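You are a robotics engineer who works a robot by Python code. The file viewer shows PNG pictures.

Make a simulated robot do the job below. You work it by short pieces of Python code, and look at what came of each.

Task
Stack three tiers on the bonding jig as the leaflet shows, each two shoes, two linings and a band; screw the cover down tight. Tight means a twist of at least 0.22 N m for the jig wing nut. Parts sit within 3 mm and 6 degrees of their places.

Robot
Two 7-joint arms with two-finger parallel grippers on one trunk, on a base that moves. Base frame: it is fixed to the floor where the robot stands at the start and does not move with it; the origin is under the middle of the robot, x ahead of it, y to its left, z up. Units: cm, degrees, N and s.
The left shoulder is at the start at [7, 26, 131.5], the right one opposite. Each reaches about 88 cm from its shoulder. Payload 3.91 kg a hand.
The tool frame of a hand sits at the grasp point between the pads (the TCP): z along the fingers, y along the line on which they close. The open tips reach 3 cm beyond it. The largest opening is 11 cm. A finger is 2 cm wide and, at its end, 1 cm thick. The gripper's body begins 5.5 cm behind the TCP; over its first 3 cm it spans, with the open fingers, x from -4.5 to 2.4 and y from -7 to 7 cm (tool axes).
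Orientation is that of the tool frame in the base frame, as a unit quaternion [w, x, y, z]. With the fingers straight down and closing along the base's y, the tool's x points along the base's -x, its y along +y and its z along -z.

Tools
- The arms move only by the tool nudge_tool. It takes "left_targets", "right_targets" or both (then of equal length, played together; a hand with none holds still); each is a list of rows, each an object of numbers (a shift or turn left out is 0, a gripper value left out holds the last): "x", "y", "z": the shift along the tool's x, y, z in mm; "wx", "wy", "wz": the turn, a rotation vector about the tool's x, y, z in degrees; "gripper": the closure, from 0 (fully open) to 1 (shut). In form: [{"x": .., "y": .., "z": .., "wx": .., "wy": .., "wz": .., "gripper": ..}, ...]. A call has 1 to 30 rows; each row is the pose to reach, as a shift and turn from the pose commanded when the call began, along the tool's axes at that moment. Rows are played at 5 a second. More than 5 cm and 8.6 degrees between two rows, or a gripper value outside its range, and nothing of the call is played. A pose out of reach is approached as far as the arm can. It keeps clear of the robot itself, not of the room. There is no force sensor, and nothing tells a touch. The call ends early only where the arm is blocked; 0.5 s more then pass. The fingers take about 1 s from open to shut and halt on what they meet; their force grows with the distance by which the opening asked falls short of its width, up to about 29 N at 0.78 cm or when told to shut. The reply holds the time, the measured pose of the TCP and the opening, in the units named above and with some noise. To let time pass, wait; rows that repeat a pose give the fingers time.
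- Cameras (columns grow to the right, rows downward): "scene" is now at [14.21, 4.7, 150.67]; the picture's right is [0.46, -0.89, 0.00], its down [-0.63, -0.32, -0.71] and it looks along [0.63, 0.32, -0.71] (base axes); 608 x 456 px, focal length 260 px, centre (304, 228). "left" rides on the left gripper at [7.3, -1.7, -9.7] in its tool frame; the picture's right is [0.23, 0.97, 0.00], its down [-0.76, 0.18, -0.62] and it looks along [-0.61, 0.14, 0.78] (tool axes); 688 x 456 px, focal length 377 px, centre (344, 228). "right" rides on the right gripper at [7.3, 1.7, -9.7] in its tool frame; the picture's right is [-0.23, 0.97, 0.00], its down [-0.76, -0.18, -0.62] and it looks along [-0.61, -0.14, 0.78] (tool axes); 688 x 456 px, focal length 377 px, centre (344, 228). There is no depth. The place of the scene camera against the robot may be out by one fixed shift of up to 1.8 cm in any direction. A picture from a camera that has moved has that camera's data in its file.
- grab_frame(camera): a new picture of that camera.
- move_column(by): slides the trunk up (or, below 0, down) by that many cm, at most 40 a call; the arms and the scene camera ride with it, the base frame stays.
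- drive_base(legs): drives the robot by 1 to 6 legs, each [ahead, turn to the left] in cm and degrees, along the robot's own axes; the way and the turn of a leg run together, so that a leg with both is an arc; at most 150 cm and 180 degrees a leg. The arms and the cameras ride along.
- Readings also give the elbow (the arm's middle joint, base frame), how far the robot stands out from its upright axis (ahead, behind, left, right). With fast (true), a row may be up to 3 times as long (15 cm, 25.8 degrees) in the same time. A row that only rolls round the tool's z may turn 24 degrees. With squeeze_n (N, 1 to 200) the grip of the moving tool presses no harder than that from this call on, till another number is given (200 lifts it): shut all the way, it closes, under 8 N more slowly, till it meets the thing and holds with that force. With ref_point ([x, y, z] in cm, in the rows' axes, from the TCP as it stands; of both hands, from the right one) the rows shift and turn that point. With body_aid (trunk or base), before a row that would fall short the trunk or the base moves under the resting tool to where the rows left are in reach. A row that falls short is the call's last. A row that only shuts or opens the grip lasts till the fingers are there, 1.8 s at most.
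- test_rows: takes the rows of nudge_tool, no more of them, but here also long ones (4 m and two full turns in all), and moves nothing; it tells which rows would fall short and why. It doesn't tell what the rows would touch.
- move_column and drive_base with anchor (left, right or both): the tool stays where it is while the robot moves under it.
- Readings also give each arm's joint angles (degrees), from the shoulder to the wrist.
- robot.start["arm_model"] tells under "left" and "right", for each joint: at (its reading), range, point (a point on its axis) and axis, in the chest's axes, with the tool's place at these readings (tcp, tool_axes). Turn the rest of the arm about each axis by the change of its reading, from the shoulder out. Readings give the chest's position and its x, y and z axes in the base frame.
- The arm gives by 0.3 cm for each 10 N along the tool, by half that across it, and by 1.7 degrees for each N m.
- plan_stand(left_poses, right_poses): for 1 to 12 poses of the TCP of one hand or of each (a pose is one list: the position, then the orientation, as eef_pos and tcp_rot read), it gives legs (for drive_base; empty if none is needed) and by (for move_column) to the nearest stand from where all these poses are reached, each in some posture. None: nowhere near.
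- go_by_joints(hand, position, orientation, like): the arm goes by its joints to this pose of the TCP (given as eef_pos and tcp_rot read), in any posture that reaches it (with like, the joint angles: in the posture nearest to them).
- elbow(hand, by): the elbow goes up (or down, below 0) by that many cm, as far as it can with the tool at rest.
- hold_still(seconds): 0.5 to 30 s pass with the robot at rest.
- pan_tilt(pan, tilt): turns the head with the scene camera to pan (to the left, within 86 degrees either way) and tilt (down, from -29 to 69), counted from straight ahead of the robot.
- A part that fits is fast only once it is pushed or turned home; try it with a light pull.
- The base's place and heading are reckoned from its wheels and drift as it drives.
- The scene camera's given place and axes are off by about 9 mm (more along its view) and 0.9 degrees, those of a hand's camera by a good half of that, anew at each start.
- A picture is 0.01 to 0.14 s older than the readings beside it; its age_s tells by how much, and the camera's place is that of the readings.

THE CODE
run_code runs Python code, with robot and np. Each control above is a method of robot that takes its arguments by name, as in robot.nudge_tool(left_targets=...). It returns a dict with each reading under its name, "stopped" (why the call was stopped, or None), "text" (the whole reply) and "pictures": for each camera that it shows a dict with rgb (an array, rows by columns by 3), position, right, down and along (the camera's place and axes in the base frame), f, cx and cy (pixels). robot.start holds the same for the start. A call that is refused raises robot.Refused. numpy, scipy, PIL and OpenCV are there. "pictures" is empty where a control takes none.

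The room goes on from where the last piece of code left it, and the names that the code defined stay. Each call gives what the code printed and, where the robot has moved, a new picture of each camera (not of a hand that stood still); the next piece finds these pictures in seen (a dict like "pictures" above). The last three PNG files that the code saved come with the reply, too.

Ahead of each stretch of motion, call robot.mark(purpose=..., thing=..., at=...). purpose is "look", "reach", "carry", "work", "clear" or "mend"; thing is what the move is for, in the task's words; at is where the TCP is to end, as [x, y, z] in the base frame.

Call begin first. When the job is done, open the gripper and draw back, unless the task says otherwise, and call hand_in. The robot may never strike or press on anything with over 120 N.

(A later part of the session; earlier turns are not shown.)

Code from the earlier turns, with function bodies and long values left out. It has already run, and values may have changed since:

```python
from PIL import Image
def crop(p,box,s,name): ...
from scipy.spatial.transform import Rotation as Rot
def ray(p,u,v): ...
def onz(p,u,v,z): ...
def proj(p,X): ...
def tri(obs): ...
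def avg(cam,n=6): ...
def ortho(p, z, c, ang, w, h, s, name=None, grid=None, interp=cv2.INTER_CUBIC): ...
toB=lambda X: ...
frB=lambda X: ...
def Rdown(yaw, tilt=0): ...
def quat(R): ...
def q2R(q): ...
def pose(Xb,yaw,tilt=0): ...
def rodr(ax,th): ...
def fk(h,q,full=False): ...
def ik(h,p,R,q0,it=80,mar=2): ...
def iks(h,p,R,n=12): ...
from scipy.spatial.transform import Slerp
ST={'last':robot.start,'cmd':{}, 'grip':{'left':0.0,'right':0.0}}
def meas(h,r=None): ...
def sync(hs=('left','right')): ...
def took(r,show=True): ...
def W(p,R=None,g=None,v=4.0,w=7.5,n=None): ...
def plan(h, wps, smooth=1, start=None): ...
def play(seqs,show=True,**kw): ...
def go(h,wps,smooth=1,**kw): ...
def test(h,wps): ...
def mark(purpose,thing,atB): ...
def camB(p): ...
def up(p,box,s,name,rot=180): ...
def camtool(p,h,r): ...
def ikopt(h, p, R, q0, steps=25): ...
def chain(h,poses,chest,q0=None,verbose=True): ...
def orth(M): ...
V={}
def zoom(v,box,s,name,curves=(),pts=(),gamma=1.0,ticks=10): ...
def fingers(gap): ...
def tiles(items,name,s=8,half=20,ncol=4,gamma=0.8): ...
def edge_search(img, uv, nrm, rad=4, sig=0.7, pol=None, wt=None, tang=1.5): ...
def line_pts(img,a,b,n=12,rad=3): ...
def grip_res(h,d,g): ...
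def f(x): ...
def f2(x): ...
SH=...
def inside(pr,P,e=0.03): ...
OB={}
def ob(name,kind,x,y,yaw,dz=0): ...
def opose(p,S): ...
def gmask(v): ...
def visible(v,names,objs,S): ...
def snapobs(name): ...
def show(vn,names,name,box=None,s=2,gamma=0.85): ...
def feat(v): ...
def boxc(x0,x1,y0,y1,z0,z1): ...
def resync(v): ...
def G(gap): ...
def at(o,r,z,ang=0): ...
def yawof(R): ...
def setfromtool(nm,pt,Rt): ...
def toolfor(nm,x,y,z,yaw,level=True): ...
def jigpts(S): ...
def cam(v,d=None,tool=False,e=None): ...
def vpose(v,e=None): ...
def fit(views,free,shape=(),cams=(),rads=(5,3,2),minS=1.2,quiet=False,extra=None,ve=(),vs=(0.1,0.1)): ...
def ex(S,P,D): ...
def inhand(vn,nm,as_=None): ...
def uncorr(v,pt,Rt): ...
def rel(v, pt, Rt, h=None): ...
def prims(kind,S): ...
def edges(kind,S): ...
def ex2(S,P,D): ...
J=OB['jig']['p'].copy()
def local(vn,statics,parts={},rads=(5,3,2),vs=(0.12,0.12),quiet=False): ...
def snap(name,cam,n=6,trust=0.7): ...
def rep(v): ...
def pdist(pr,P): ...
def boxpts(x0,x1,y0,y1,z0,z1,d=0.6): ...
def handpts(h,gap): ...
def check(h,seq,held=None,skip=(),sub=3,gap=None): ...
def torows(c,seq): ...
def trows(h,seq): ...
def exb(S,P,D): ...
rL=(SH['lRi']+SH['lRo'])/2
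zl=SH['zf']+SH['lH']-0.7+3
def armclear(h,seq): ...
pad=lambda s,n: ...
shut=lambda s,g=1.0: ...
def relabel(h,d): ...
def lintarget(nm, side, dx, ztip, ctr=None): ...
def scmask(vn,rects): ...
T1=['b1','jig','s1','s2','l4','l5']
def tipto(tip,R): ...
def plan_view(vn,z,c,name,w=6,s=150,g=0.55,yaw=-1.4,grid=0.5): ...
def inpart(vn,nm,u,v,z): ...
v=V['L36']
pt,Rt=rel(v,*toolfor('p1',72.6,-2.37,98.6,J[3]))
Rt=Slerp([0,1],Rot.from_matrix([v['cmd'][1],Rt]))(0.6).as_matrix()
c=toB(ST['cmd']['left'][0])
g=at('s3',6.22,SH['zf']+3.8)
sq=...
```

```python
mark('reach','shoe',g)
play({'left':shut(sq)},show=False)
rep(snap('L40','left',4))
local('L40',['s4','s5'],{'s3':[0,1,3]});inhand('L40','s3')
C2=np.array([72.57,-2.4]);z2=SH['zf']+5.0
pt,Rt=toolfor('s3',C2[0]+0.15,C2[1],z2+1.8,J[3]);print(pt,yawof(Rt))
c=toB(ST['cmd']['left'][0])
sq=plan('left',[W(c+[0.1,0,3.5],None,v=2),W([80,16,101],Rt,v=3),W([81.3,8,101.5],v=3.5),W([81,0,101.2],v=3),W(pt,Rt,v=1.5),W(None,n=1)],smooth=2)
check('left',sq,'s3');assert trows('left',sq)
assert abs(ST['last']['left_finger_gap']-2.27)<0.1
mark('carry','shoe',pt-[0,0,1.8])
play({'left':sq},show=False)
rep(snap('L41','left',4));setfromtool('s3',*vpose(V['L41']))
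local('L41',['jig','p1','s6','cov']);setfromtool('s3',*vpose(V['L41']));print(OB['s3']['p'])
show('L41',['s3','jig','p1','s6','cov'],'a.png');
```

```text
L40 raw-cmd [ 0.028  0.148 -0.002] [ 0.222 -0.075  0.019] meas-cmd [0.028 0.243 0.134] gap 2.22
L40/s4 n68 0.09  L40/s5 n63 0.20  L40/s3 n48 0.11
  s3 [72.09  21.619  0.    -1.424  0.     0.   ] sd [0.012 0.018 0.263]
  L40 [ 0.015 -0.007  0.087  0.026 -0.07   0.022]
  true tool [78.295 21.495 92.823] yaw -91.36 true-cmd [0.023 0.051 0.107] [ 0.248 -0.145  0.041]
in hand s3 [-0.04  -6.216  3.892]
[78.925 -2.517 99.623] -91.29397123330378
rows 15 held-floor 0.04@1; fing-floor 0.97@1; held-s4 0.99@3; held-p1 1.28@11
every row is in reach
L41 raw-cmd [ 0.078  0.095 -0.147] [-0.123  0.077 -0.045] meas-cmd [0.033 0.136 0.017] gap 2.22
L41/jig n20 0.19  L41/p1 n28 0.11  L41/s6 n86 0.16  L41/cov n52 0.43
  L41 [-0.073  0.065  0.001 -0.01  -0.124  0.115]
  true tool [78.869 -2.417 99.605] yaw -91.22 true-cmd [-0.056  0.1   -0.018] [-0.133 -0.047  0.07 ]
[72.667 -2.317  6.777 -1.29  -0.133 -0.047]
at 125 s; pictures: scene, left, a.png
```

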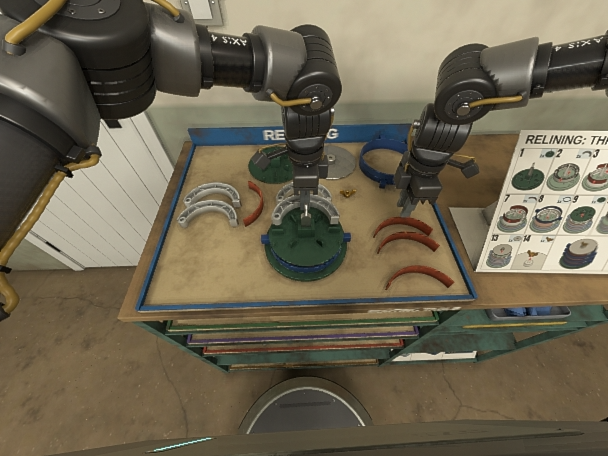

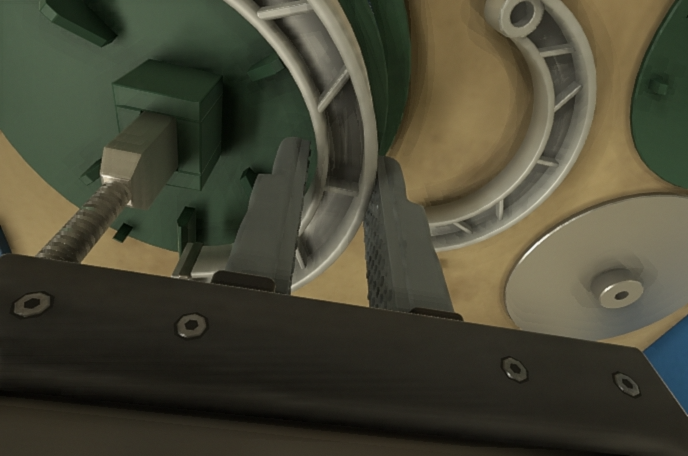

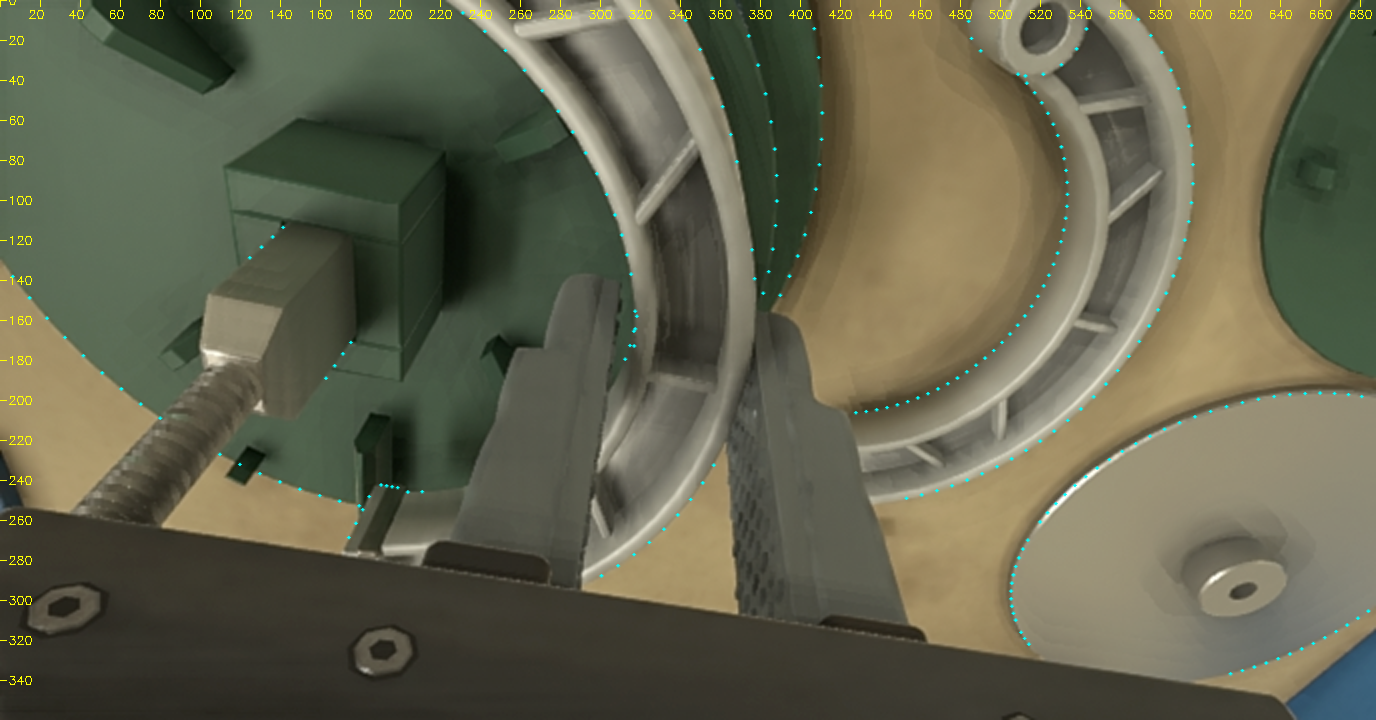

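```python
def seat_shoe(vn,nm,side,ctr,z,vout,statics,h='left'):
    u=np.array([np.cos(np.radians(side)),0,0])
    pt,Rt=rel(V[vn],*toolfor(nm,ctr[0]+0.03*u[0],ctr[1],z-0.12,J[3]+side));Rt=Slerp([0,1],Rot.from_matrix([V[vn]['cmd'][1],Rt]))(0.6).as_matrix()
    go(h,[W(pt+0.05*u+[0,0,0.7],Rt,v=0.7),W(pt,Rt,v=0.5),W(None,n=1)],smooth=1,show=False)
    e=toB(meas(h)[0]-ST['cmd'][h][0]);print('contact err',e);assert e[2]<0.45
    mark('clear','shoe',pt+[0,0,5])
    go(h,[W(None,None,G(3.6),n=1)],smooth=0,show=False)
    rep(snap(vout,h,4));OB[nm]['p']=np.array([ctr[0],ctr[1],z-SH['zf'],J[3]+side,0,0]);local(vout,statics,{nm:[0,1,2]})
    show(vout,[nm]+statics,'a.png')
seat_shoe('L41','s3',0,C2,z2,'L42',['jig','p1','s6','cov'])
c=toB(ST['cmd']['left'][0]);g=at('s4',6.22,SH['zf']+3.75)
sq=plan('left',[W(c+[0,0,4.8],None,v=2),W([81.5,8,102.5],None,G(4.4),v=4),W(g+[0,0,4.5],Rdown(-91.4),v=3.5),W(g,v=1.5),W(None,n=0.5)],smooth=2)
check('left',sq)
```

```text
contact err [-0.023  0.016  0.219]
L42 raw-cmd [ 0.03  -0.023 -0.119] [-0.107  0.124 -0.052] meas-cmd [-0.01  -0.078 -0.081] gap 3.65
L42/jig n19 0.30  L42/p1 n21 0.24  L42/s6 n82 0.19  L42/cov n34 0.27  L42/s3 n52 0.13
  s3 [72.524 -2.527  5.02  -1.36   0.     0.   ] sd [0.013 0.026 0.044]
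  L42 [-0.109 -0.051 -0.03  -0.059  0.057  0.093]
  true tool [78.755 -2.683 97.661] yaw -91.30 true-cmd [-0.106 -0.066 -0.06 ] [-0.166  0.181  0.041]
rows 15 body-jigpost 0.60@1; fing-floor 0.75@15; fing-s3 0.76@1; fing-p1 1.01@1; fing-s4 1.05@13
at 127 s; pictures: scene, left, a.png
```

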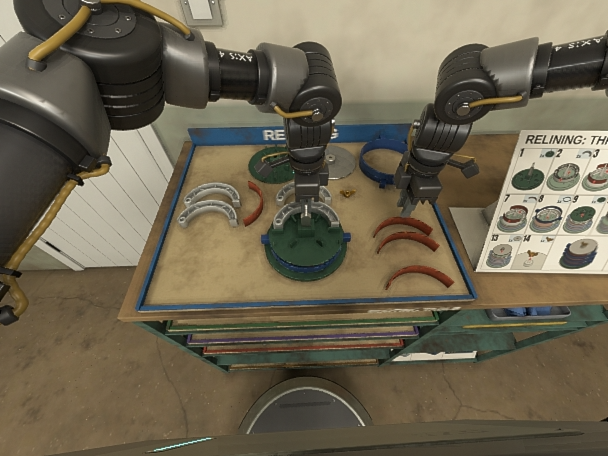

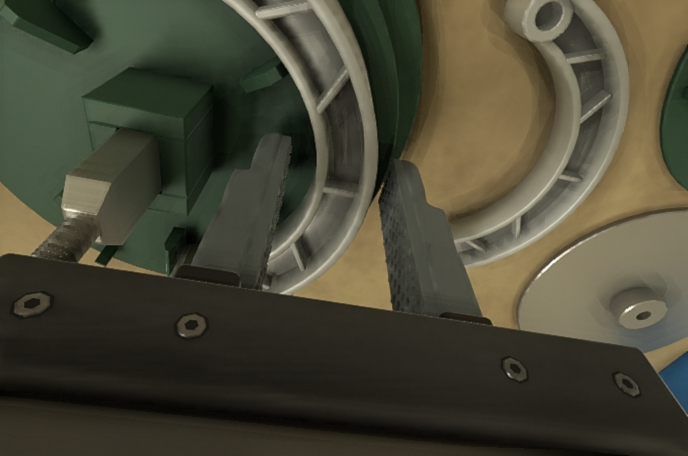

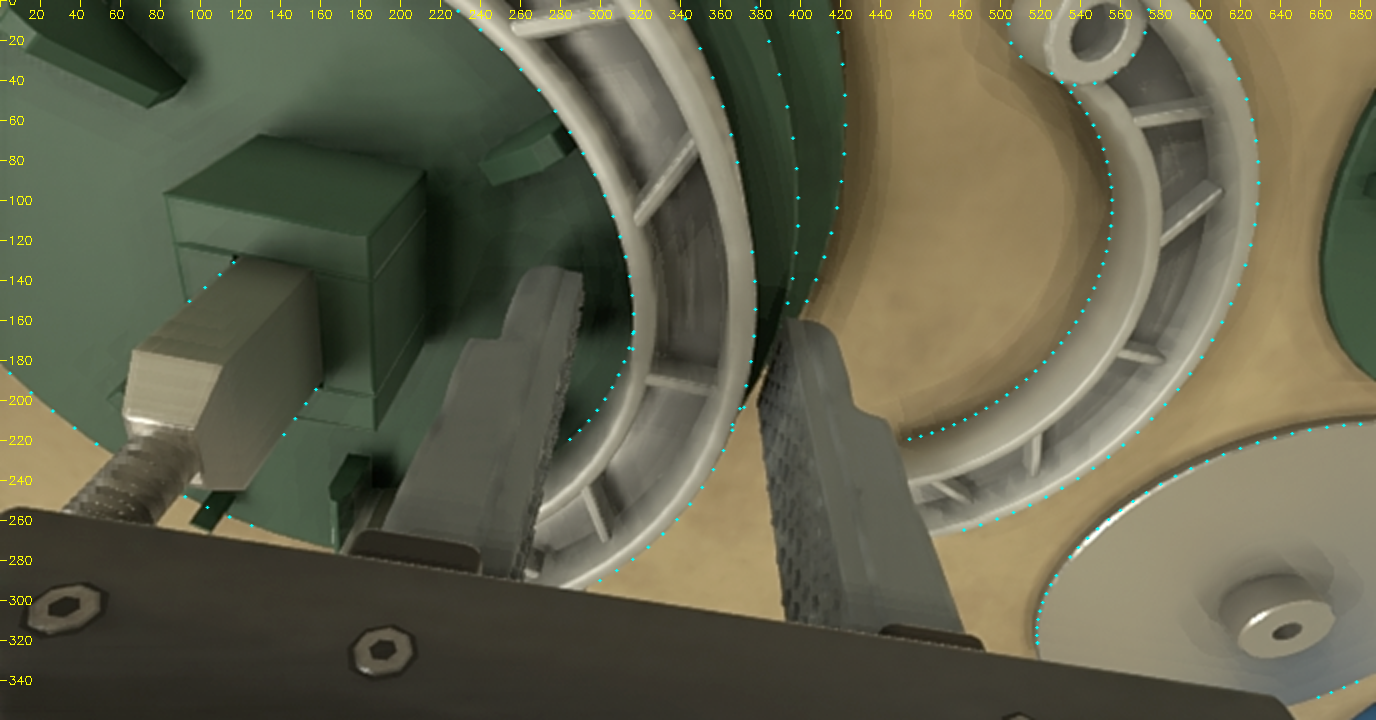

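```python
mark('reach','shoe',g)
play({'left':shut(sq)},show=False)
rep(snap('L43','left',4));assert abs(ST['last']['left_finger_gap']-2.27)<0.1
local('L43',['s5','l6'],{'s4':[0,1,3]});inhand('L43','s4')
pt,Rt=toolfor('s4',C2[0]-0.15,C2[1],z2+1.8,J[3]+180);print(pt,yawof(Rt))
c=toB(ST['cmd']['left'][0])
sq=plan('left',[W(c+[-0.3,0,4],None,v=2),W([71,18,100.5],Rdown(-180),w=8.3),W([63.5,6,101.2],Rdown(-262),w=8.3),W([64,0,101],Rt,v=3),W(pt,Rt,v=1.5),W(None,n=1)],smooth=2)
check('left',sq,'s4');assert trows('left',sq)
mark('carry','shoe',pt-[0,0,1.8])
play({'left':sq},show=False)
rep(snap('L44','left',4));setfromtool('s4',*vpose(V['L44']))
local('L44',['jig','p1','s3']);setfromtool('s4',*vpose(V['L44']));print(OB['s4']['p'])
show('L44',['s4','s3','jig','p1'],'a.png');
```

```text
L43 raw-cmd [ 0.113 -0.018  0.007] [ 0.3   -0.032  0.116] meas-cmd [ 0.078 -0.057  0.064] gap 2.26
L43/s5 n66 0.11  L43/s4 n44 0.14
  s4 [78.478 21.139  0.    -0.845  0.     0.   ] sd [0.015 0.019 0.427]
  L43 [ 0.003 -0.12   0.017  0.01  -0.073  0.022]
  true tool [84.685 21.157 92.693] yaw -91.26 true-cmd [ 0.032 -0.132  0.028] [ 0.31  -0.105  0.138]
in hand s4 [-0.176 -6.212  3.766]
[66.213 -2.363 99.493] 88.22344148983116
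rows 30 held-floor 0.12@1; held-s3 0.85@29; fing-floor 0.93@1; held-p1 1.19@24; held-s5 1.24@1; held-l6 1.30@2
every row is in reach
L44 raw-cmd [-0.196  0.116 -0.096] [ 0.389  0.172 -0.113] meas-cmd [-0.161  0.08  -0.013] gap 2.26
L44/jig n21 0.17  L44/p1 n9 0.60  L44/s3 n39 0.21
  L44 [-0.047 -0.093 -0.042 -0.081  0.035  0.042]
  true tool [66.112 -2.427 99.435] yaw 88.15 true-cmd [-0.101 -0.064 -0.058] [ 0.308  0.207 -0.071]
[ 72.306  -2.451   6.72  178.569   0.308   0.207]
at 137 s; pictures: scene, left, a.png
```

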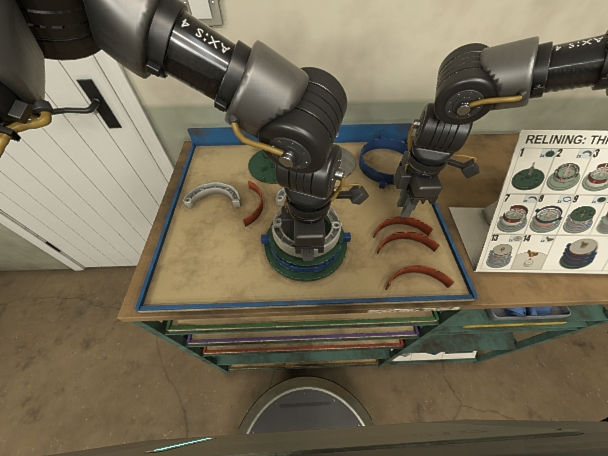

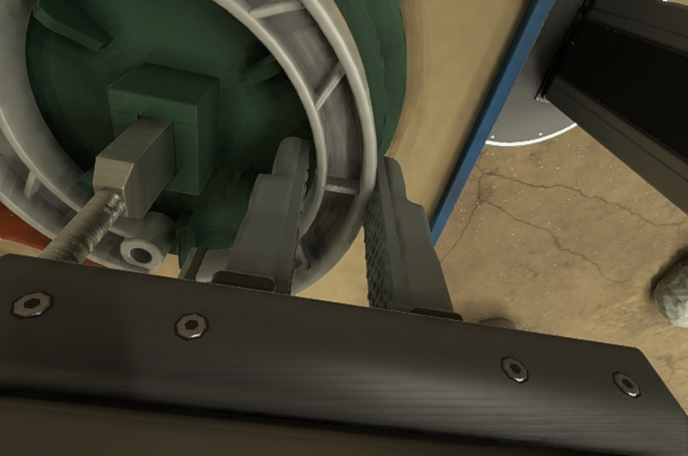

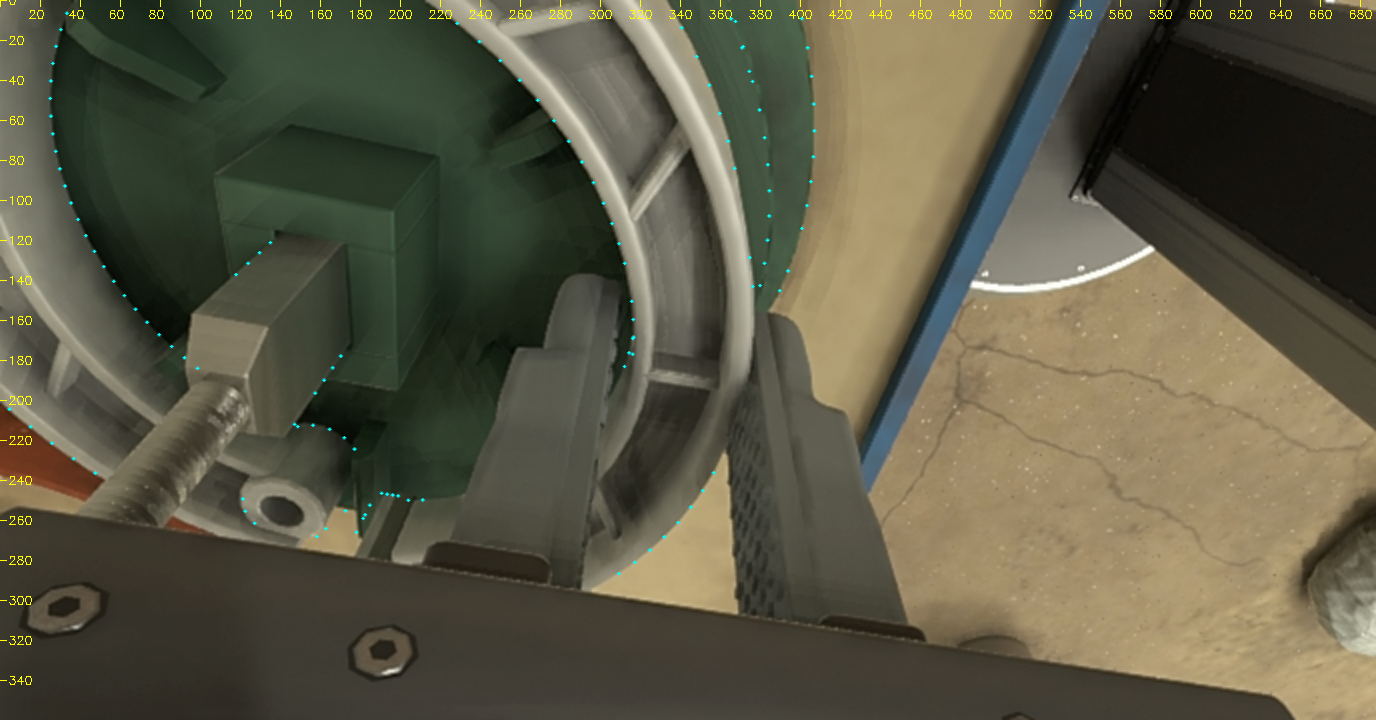

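```python
seat_shoe('L44','s4',180,C2,z2,'L45',['jig','p1','s3'])
c=toB(ST['cmd']['left'][0]);print(OB['l6']['p'],OB['s5']['p'])
gl=at('l6',rL,zl+0.05)
sl=plan('left',[W(c+[0,0,5.5],None,v=2),W([70,9,103.5],Rdown(-240),G(2.2),w=8.3),W(gl+[-1,0.5,5],Rdown(-181.25),w=8.3),W(gl+[0,0,2.5],v=1.5),W(gl,v=1),W(None,n=0.5)],smooth=2)
pt,Rt=rel(V['R34'],at('l3',rL,zl+0.05),Rdown(88.75));print(pt)
sr=plan('right',[W(pt,None,v=0.8),W(None,n=0.5)],smooth=1)
check('left',sl);check('right',sr);trows('left',sl)
```

```text
contact err [-0.055  0.013  0.119]
L45 raw-cmd [ 0.063  0.059 -0.195] [ 0.24  -0.027 -0.172] meas-cmd [ 0.084 -0.093 -0.031] gap 3.56
L45/jig n20 0.19  L45/p1 n13 0.56  L45/s3 n22 0.18  L45/s4 n51 0.13
  s4 [ 72.663  -2.45    4.976 178.64    0.      0.   ] sd [0.013 0.026 0.044]
  L45 [ 0.046 -0.103 -0.069  0.027  0.083 -0.034]
  true tool [66.501 -2.407 97.529] yaw 88.06 true-cmd [ 0.068 -0.108 -0.103] [ 0.267  0.056 -0.206]
[ 85.525  15.986   0.    -91.257   0.      0.   ] [84.828 21.285  0.    -1.4    0.     0.   ]
[ 77.229 -25.925  93.845]
rows 21 body-jigpost 0.45@1; fing-s4 0.66@1; fing-l6 0.84@21; fing-p1 0.92@1
rows 6 fing-l3 0.72@6
every row is in reach
at 139 s; pictures: scene, left, a.png
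```

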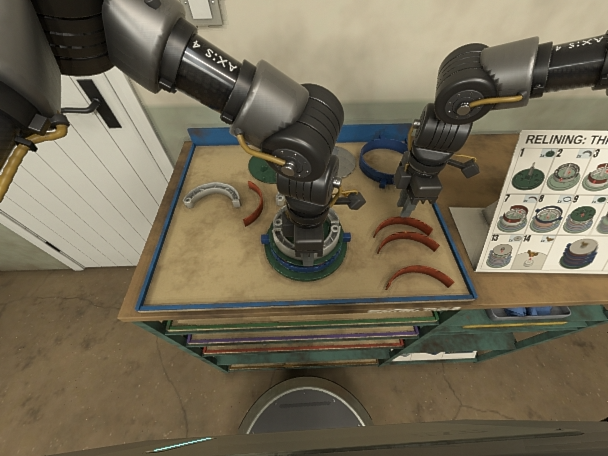

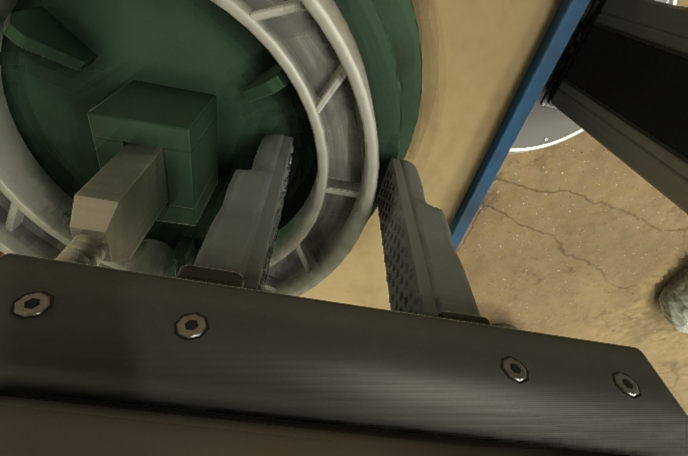

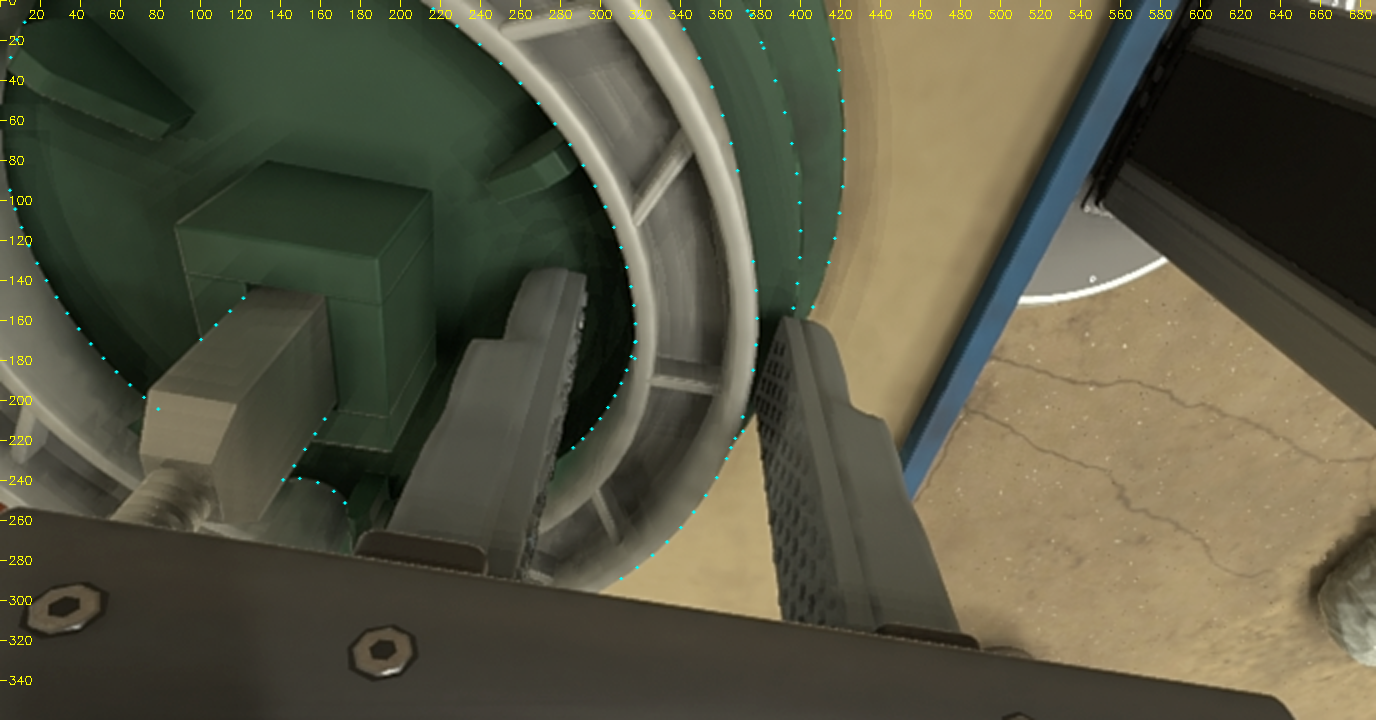

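```python
mark('reach','lining',gl)
n=len(sl);sr=[(ST['cmd']['right'][0],ST['cmd']['right'][1],ST['grip']['right'])]*(n-len(sr))+sr
play({'left':shut(sl),'right':shut(sr)},show=False)
rep(snap('L46','left',4));rep(snap('R46','right',4))
local('L46',['s5','s6'],{'l6':[0,1,3]});inhand('L46','l6')
local('R46',['l2','b2','b3'],{'l3':[0,1,3]});inhand('R46','l3')
show('L46',['l6','s5','s6'],'a.png');show('R46',['l3','l2','b2','b3'],'b.png')
zt2=z2+2.77
pt,Rt=lintarget('l6',180,0.5,zt2+0.5,[72.62,-2.42]);print(pt,yawof(Rt))
c=toB(ST['cmd']['left'][0])
sl=plan('left',[W(c+[0,0,2],None,v=1),W(c+[-1.5,2,8],None,v=2.2),W([68,10,102.8],Rdown(-235),w=7.5),W([63.5,3,102.8],Rt,v=3),W([63.5,pt[1]+0.3,102.6],Rt,v=3),W(pt,Rt,v=1),W(None,n=1)],smooth=2)
check('left',sl,'l6');trows('left',sl)
```

```text
L46 raw-cmd [ 0.088  0.028 -0.178] [ 0.236  0.011 -0.043] meas-cmd [ 0.088  0.034 -0.083] gap 0.39
R46 raw-cmd [0.221 0.14  0.294] [ 0.07  -0.006  0.01 ] meas-cmd [ 0.047  0.146 -0.005] gap 0.41
L46/s5 n33 0.16  L46/s6 n65 0.16  L46/l6 n35 0.35
  l6 [ 85.584  15.831   0.    -92.348   0.      0.   ] sd [0.027 0.018 0.267]
  L46 [ 0.094 -0.116  0.024 -0.026 -0.061 -0.189]
  true tool [85.478  8.24  93.918] yaw 178.52 true-cmd [ 0.12  -0.106 -0.015] [ 0.21  -0.05  -0.232]
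in hand l6 [-0.094 -7.573  5.03 ]
R46/l2 n68 0.21  R46/b2 n27 0.40  R46/b3 n28 0.82  R46/l3 n34 0.20
  l3 [ 69.754 -25.698   0.     -1.546   0.      0.   ] sd [0.016 0.021 0.24 ]
  R46 [ 0.067 -0.055  0.038  0.016 -0.024 -0.014]
  true tool [ 77.336 -25.938  93.926] yaw 88.75 true-cmd [ 0.107 -0.012  0.081] [ 0.086 -0.031 -0.004]
in hand l3 [-0.066  7.588  5.007]
[ 64.528  -2.433 100.186] 89.5063412397229
rows 25 held-floor 0.08@1; held-s4 0.33@24; fing-s4 0.56@25; held-s3 1.10@15; held-p1 1.30@24
every row is in reach
at 144 s; pictures: scene, right, left, a.png, b.png
```

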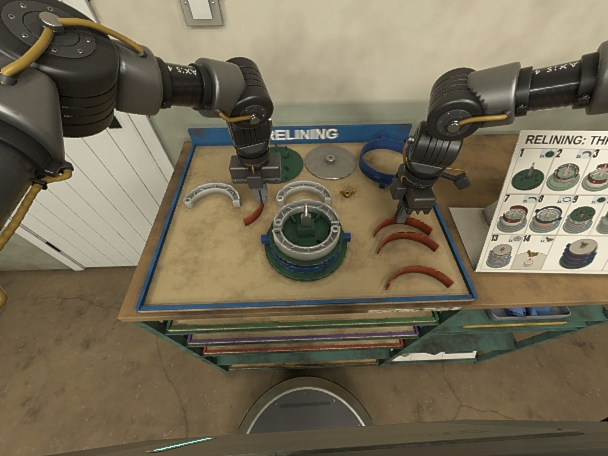

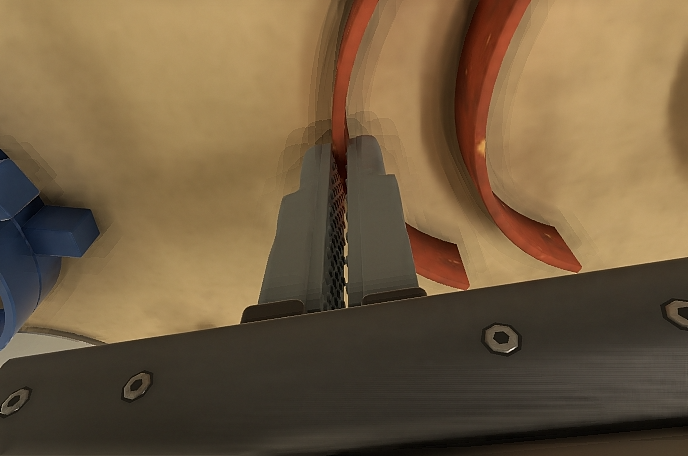

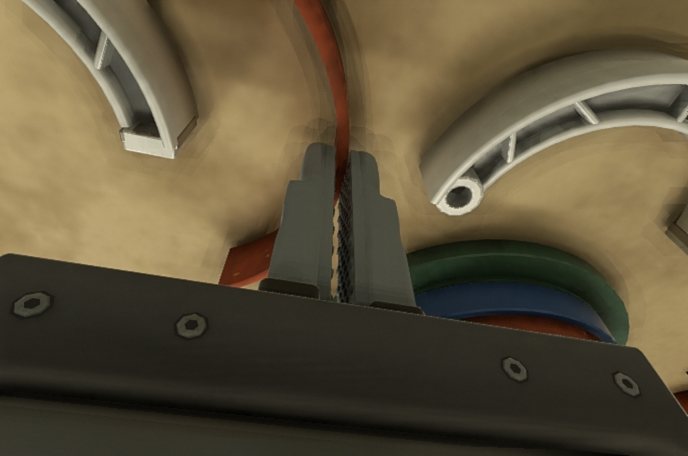

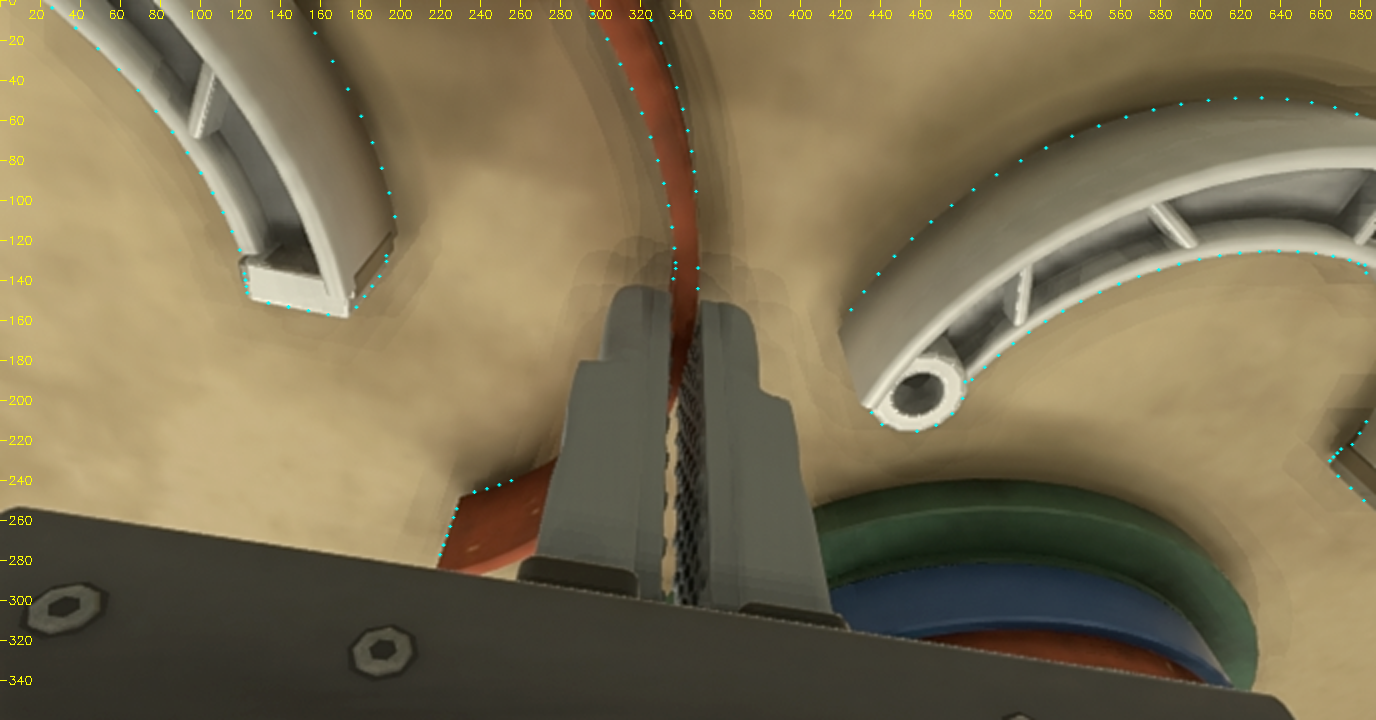

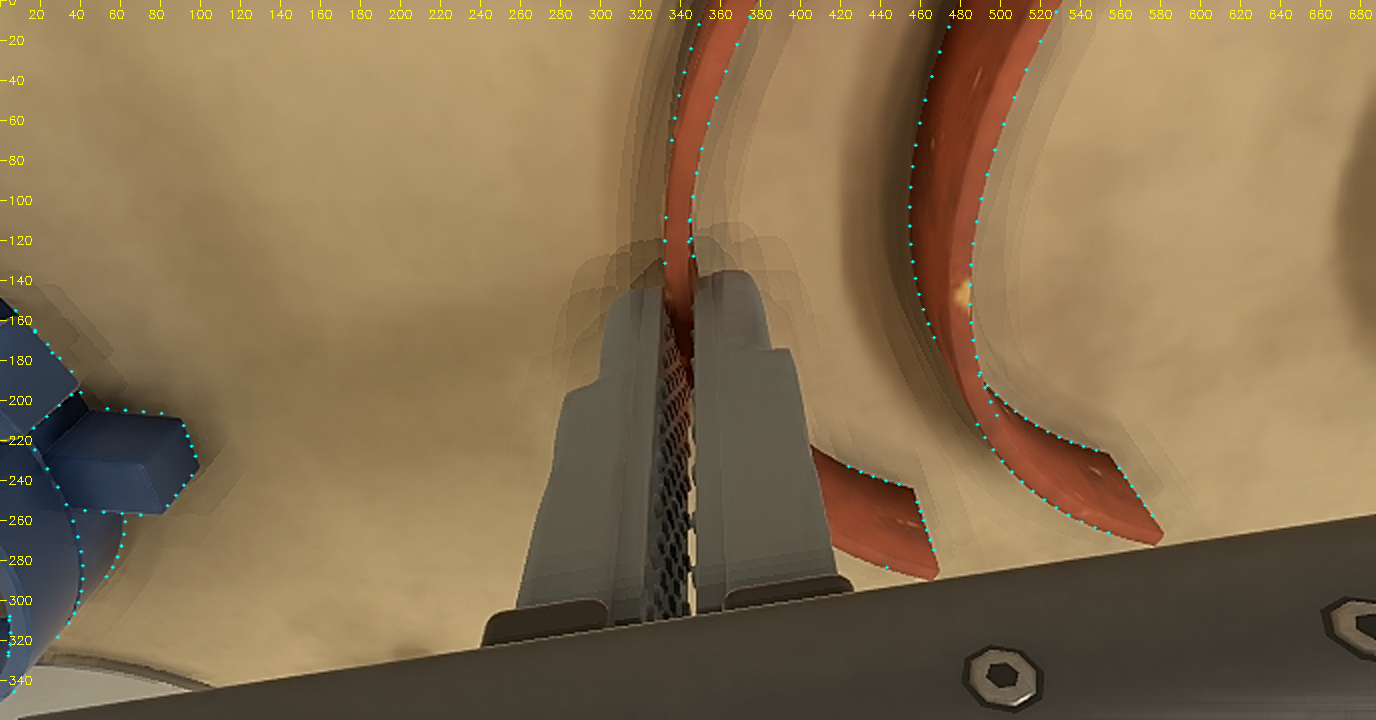

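```python
mark('carry','lining',pt+[0.5,0,-0.4])
play({'left':sl},show=False)
rep(snap('L47','left',4));setfromtool('l6',*vpose(V['L47']))
local('L47',['jig','p1'],{'s3':[0,1,3],'s4':[0,1,3]});setfromtool('l6',*vpose(V['L47']));print(OB['l6']['p'])
show('L47',['l6','s4','s3','jig','p1'],'a.png');
```

```text
L47 raw-cmd [-0.03 -0.1  -0.14] [ 0.242 -0.12   0.278] meas-cmd [-0.026  0.063 -0.056] gap 0.39
L47/jig n26 0.19  L47/p1 n8 1.24  L47/s3 n30 0.12  L47/s4 n70 0.14
  s3 [72.552 -2.541  5.02  -0.111  0.     0.   ] sd [0.037 0.042 0.317]
  s4 [ 72.672  -2.436   4.976 180.67    0.      0.   ] sd [0.015 0.03  0.257]
  L47 [-0.02  -0.11  -0.031  0.018  0.016 -0.023]
  true tool [ 64.5    -2.549 100.126] yaw 89.76 true-cmd [-0.028 -0.116 -0.06 ] [ 0.26  -0.104  0.256]
[ 72.101  -2.467   6.222 178.896   0.26   -0.103]
at 150 s; pictures: scene, left, a.png
```

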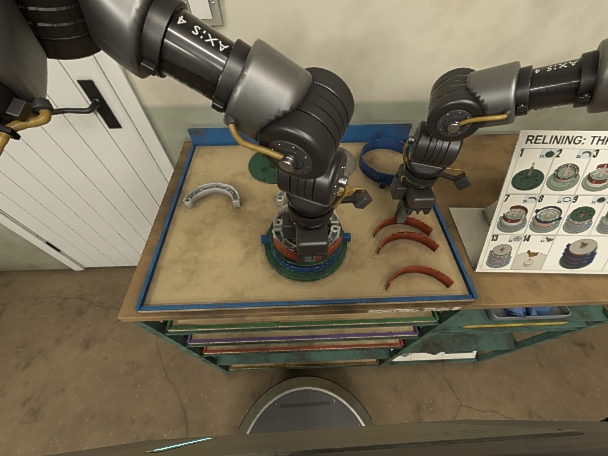

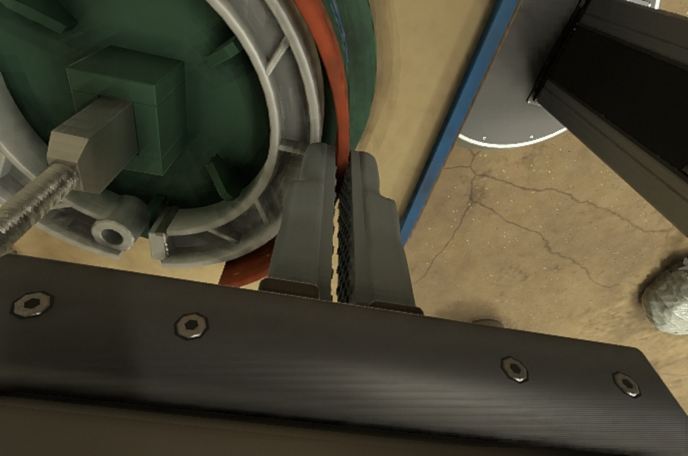

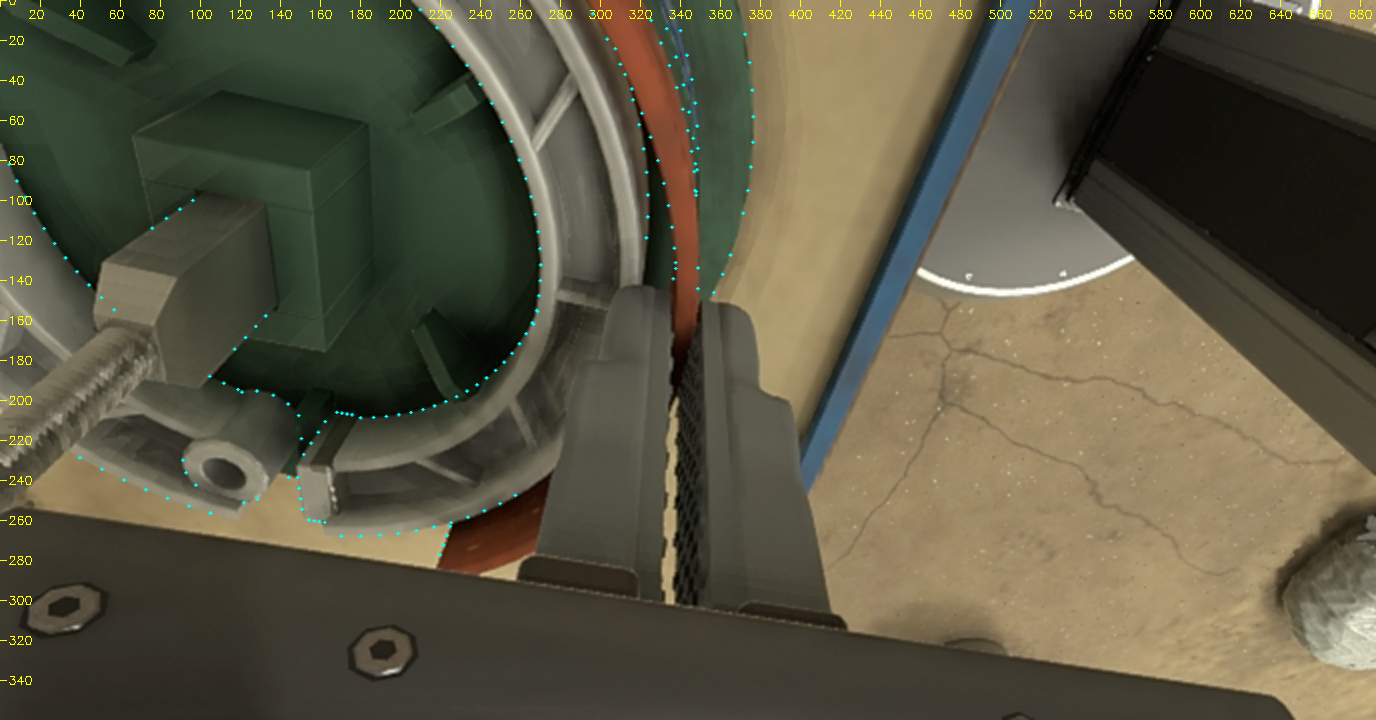

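```python
a=plan_view('L47',z2+2.94,C2,None,w=6,s=120)
b=plan_view('L45',z2+2.94,C2,None,w=6,s=120)
Image.fromarray(np.hstack([a,b])).save('a.png')
plan_view('L47',z2+2.4,C2,'b.png',w=18,s=65,g=0.7,grid=1);
```

```text
at 150 s; pictures: a.png, b.png
```

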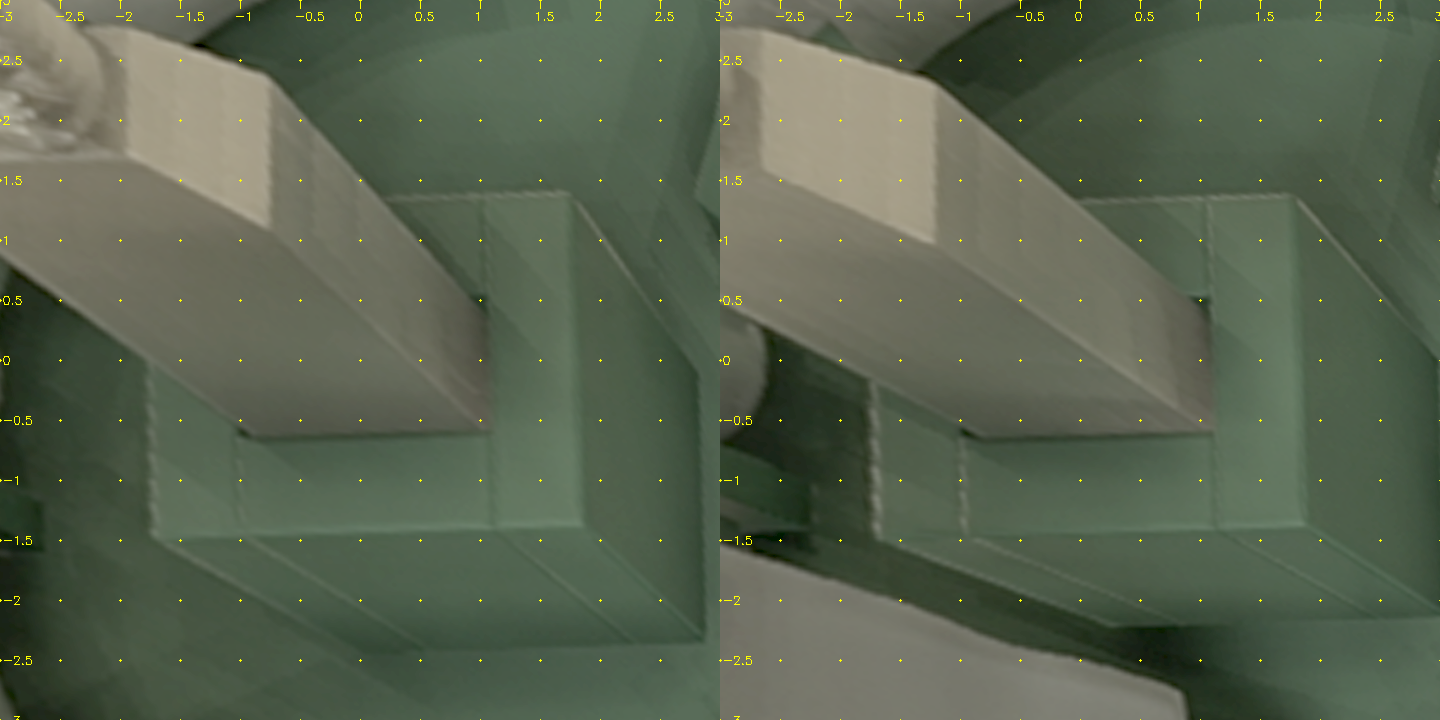

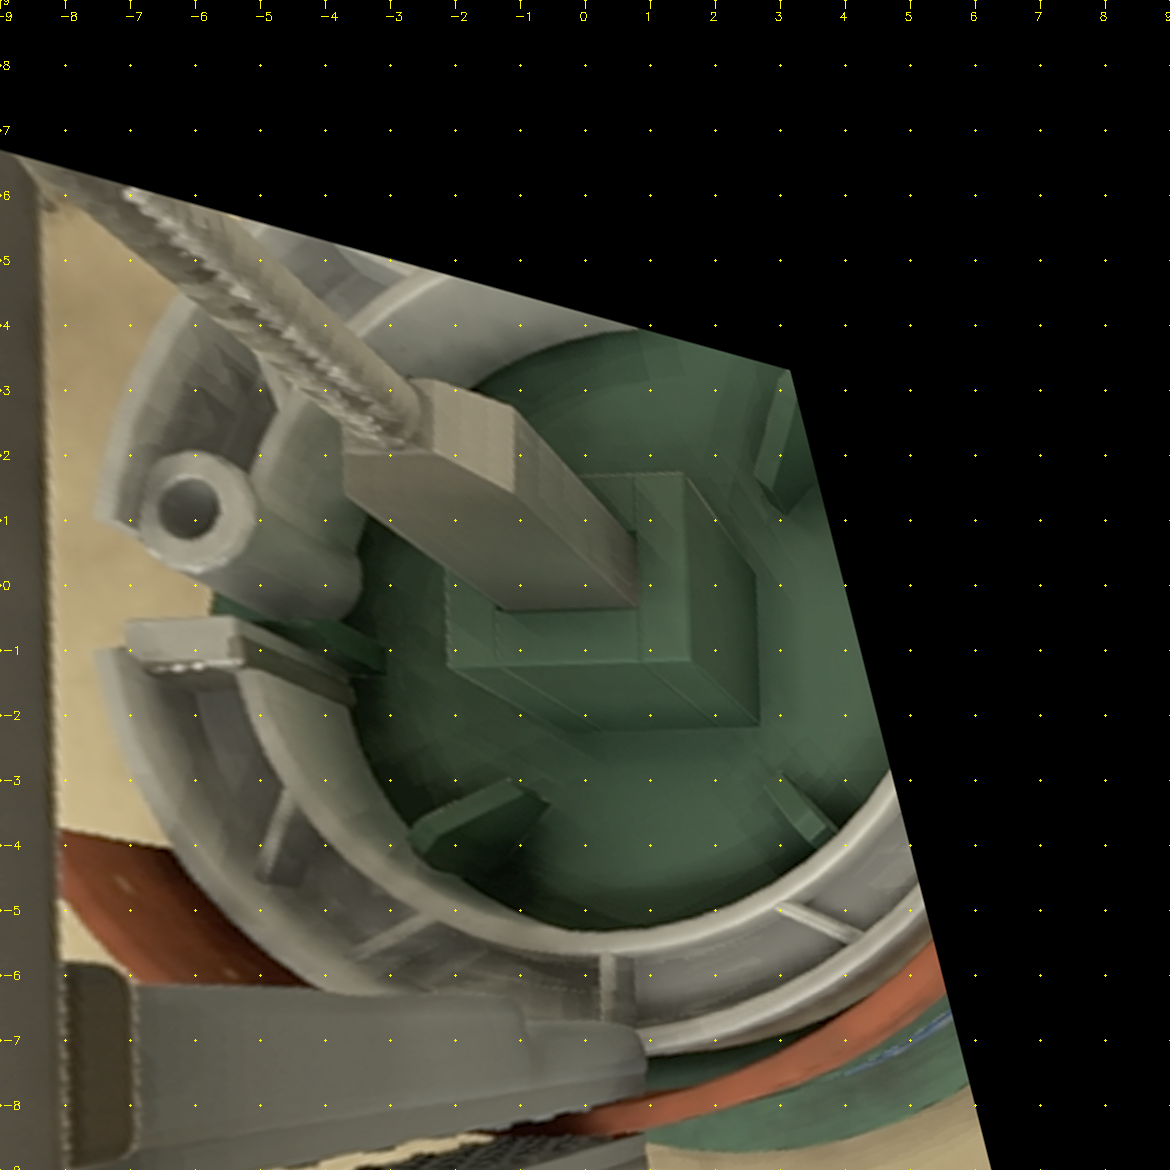

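```python
def lin_at(nm,yaw,dx,ztip,ctr):
    a=np.radians(yaw);pt,Rt=toolfor(nm,ctr[0]+dx*np.cos(a),ctr[1]+dx*np.sin(a),0,yaw);pt[2]=ztip+3;return pt,Rt
def drop_lining(h,vn,nm,yaw,ctr,ztip,z,vout,statics):
    pt,Rt=rel(V[vn],*lin_at(nm,yaw,-0.04,ztip,ctr));u=np.array([np.cos(np.radians(yaw)),0,0])
    go(h,[W(pt+0.25*u+[0,0,0.05],Rt,n=1),W(pt,Rt,n=1.5),W(None,n=0.5)],smooth=0,show=False)
    print('err',toB(meas(h)[0]-ST['cmd'][h][0]))
    mark('clear','lining',pt)
    go(h,[W(None,None,G(1.0),n=1),W(None,n=0.5)],smooth=0,show=False)
    rep(snap(vout,h,4));OB[nm]['p']=np.array([ctr[0],ctr[1],z-SH['zf'],yaw,0,0]);local(vout,statics,{nm:[0,1]},rads=(5,3,2))
    show(vout,[nm]+statics,'a.png')
OB['p1']['p'][3]=0.4
drop_lining('left','L47','l6',180.3,OB['s4']['p'][:2],zt2+0.08,z2,'L48',['jig','s3','s4'])
```

```text
err [-0.107 -0.036  0.064]
L48 raw-cmd [-0.024 -0.025  0.055] [0.249 0.05  0.111] meas-cmd [-0.101 -0.072 -0.096] gap 1.0
L48/jig n26 0.29  L48/s3 n32 0.30  L48/s4 n60 0.21  L48/l6 n35 0.24
  l6 [ 72.681  -2.427   5.    180.3     0.      0.   ] sd [0.014 0.025]
  L48 [-0.009 -0.096 -0.053  0.038  0.273 -0.013]
  true tool [65.125 -2.675 99.767] yaw 91.01 true-cmd [-0.027 -0.11  -0.059] [0.287 0.322 0.097]
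at 151 s; pictures: scene, left, a.png
```

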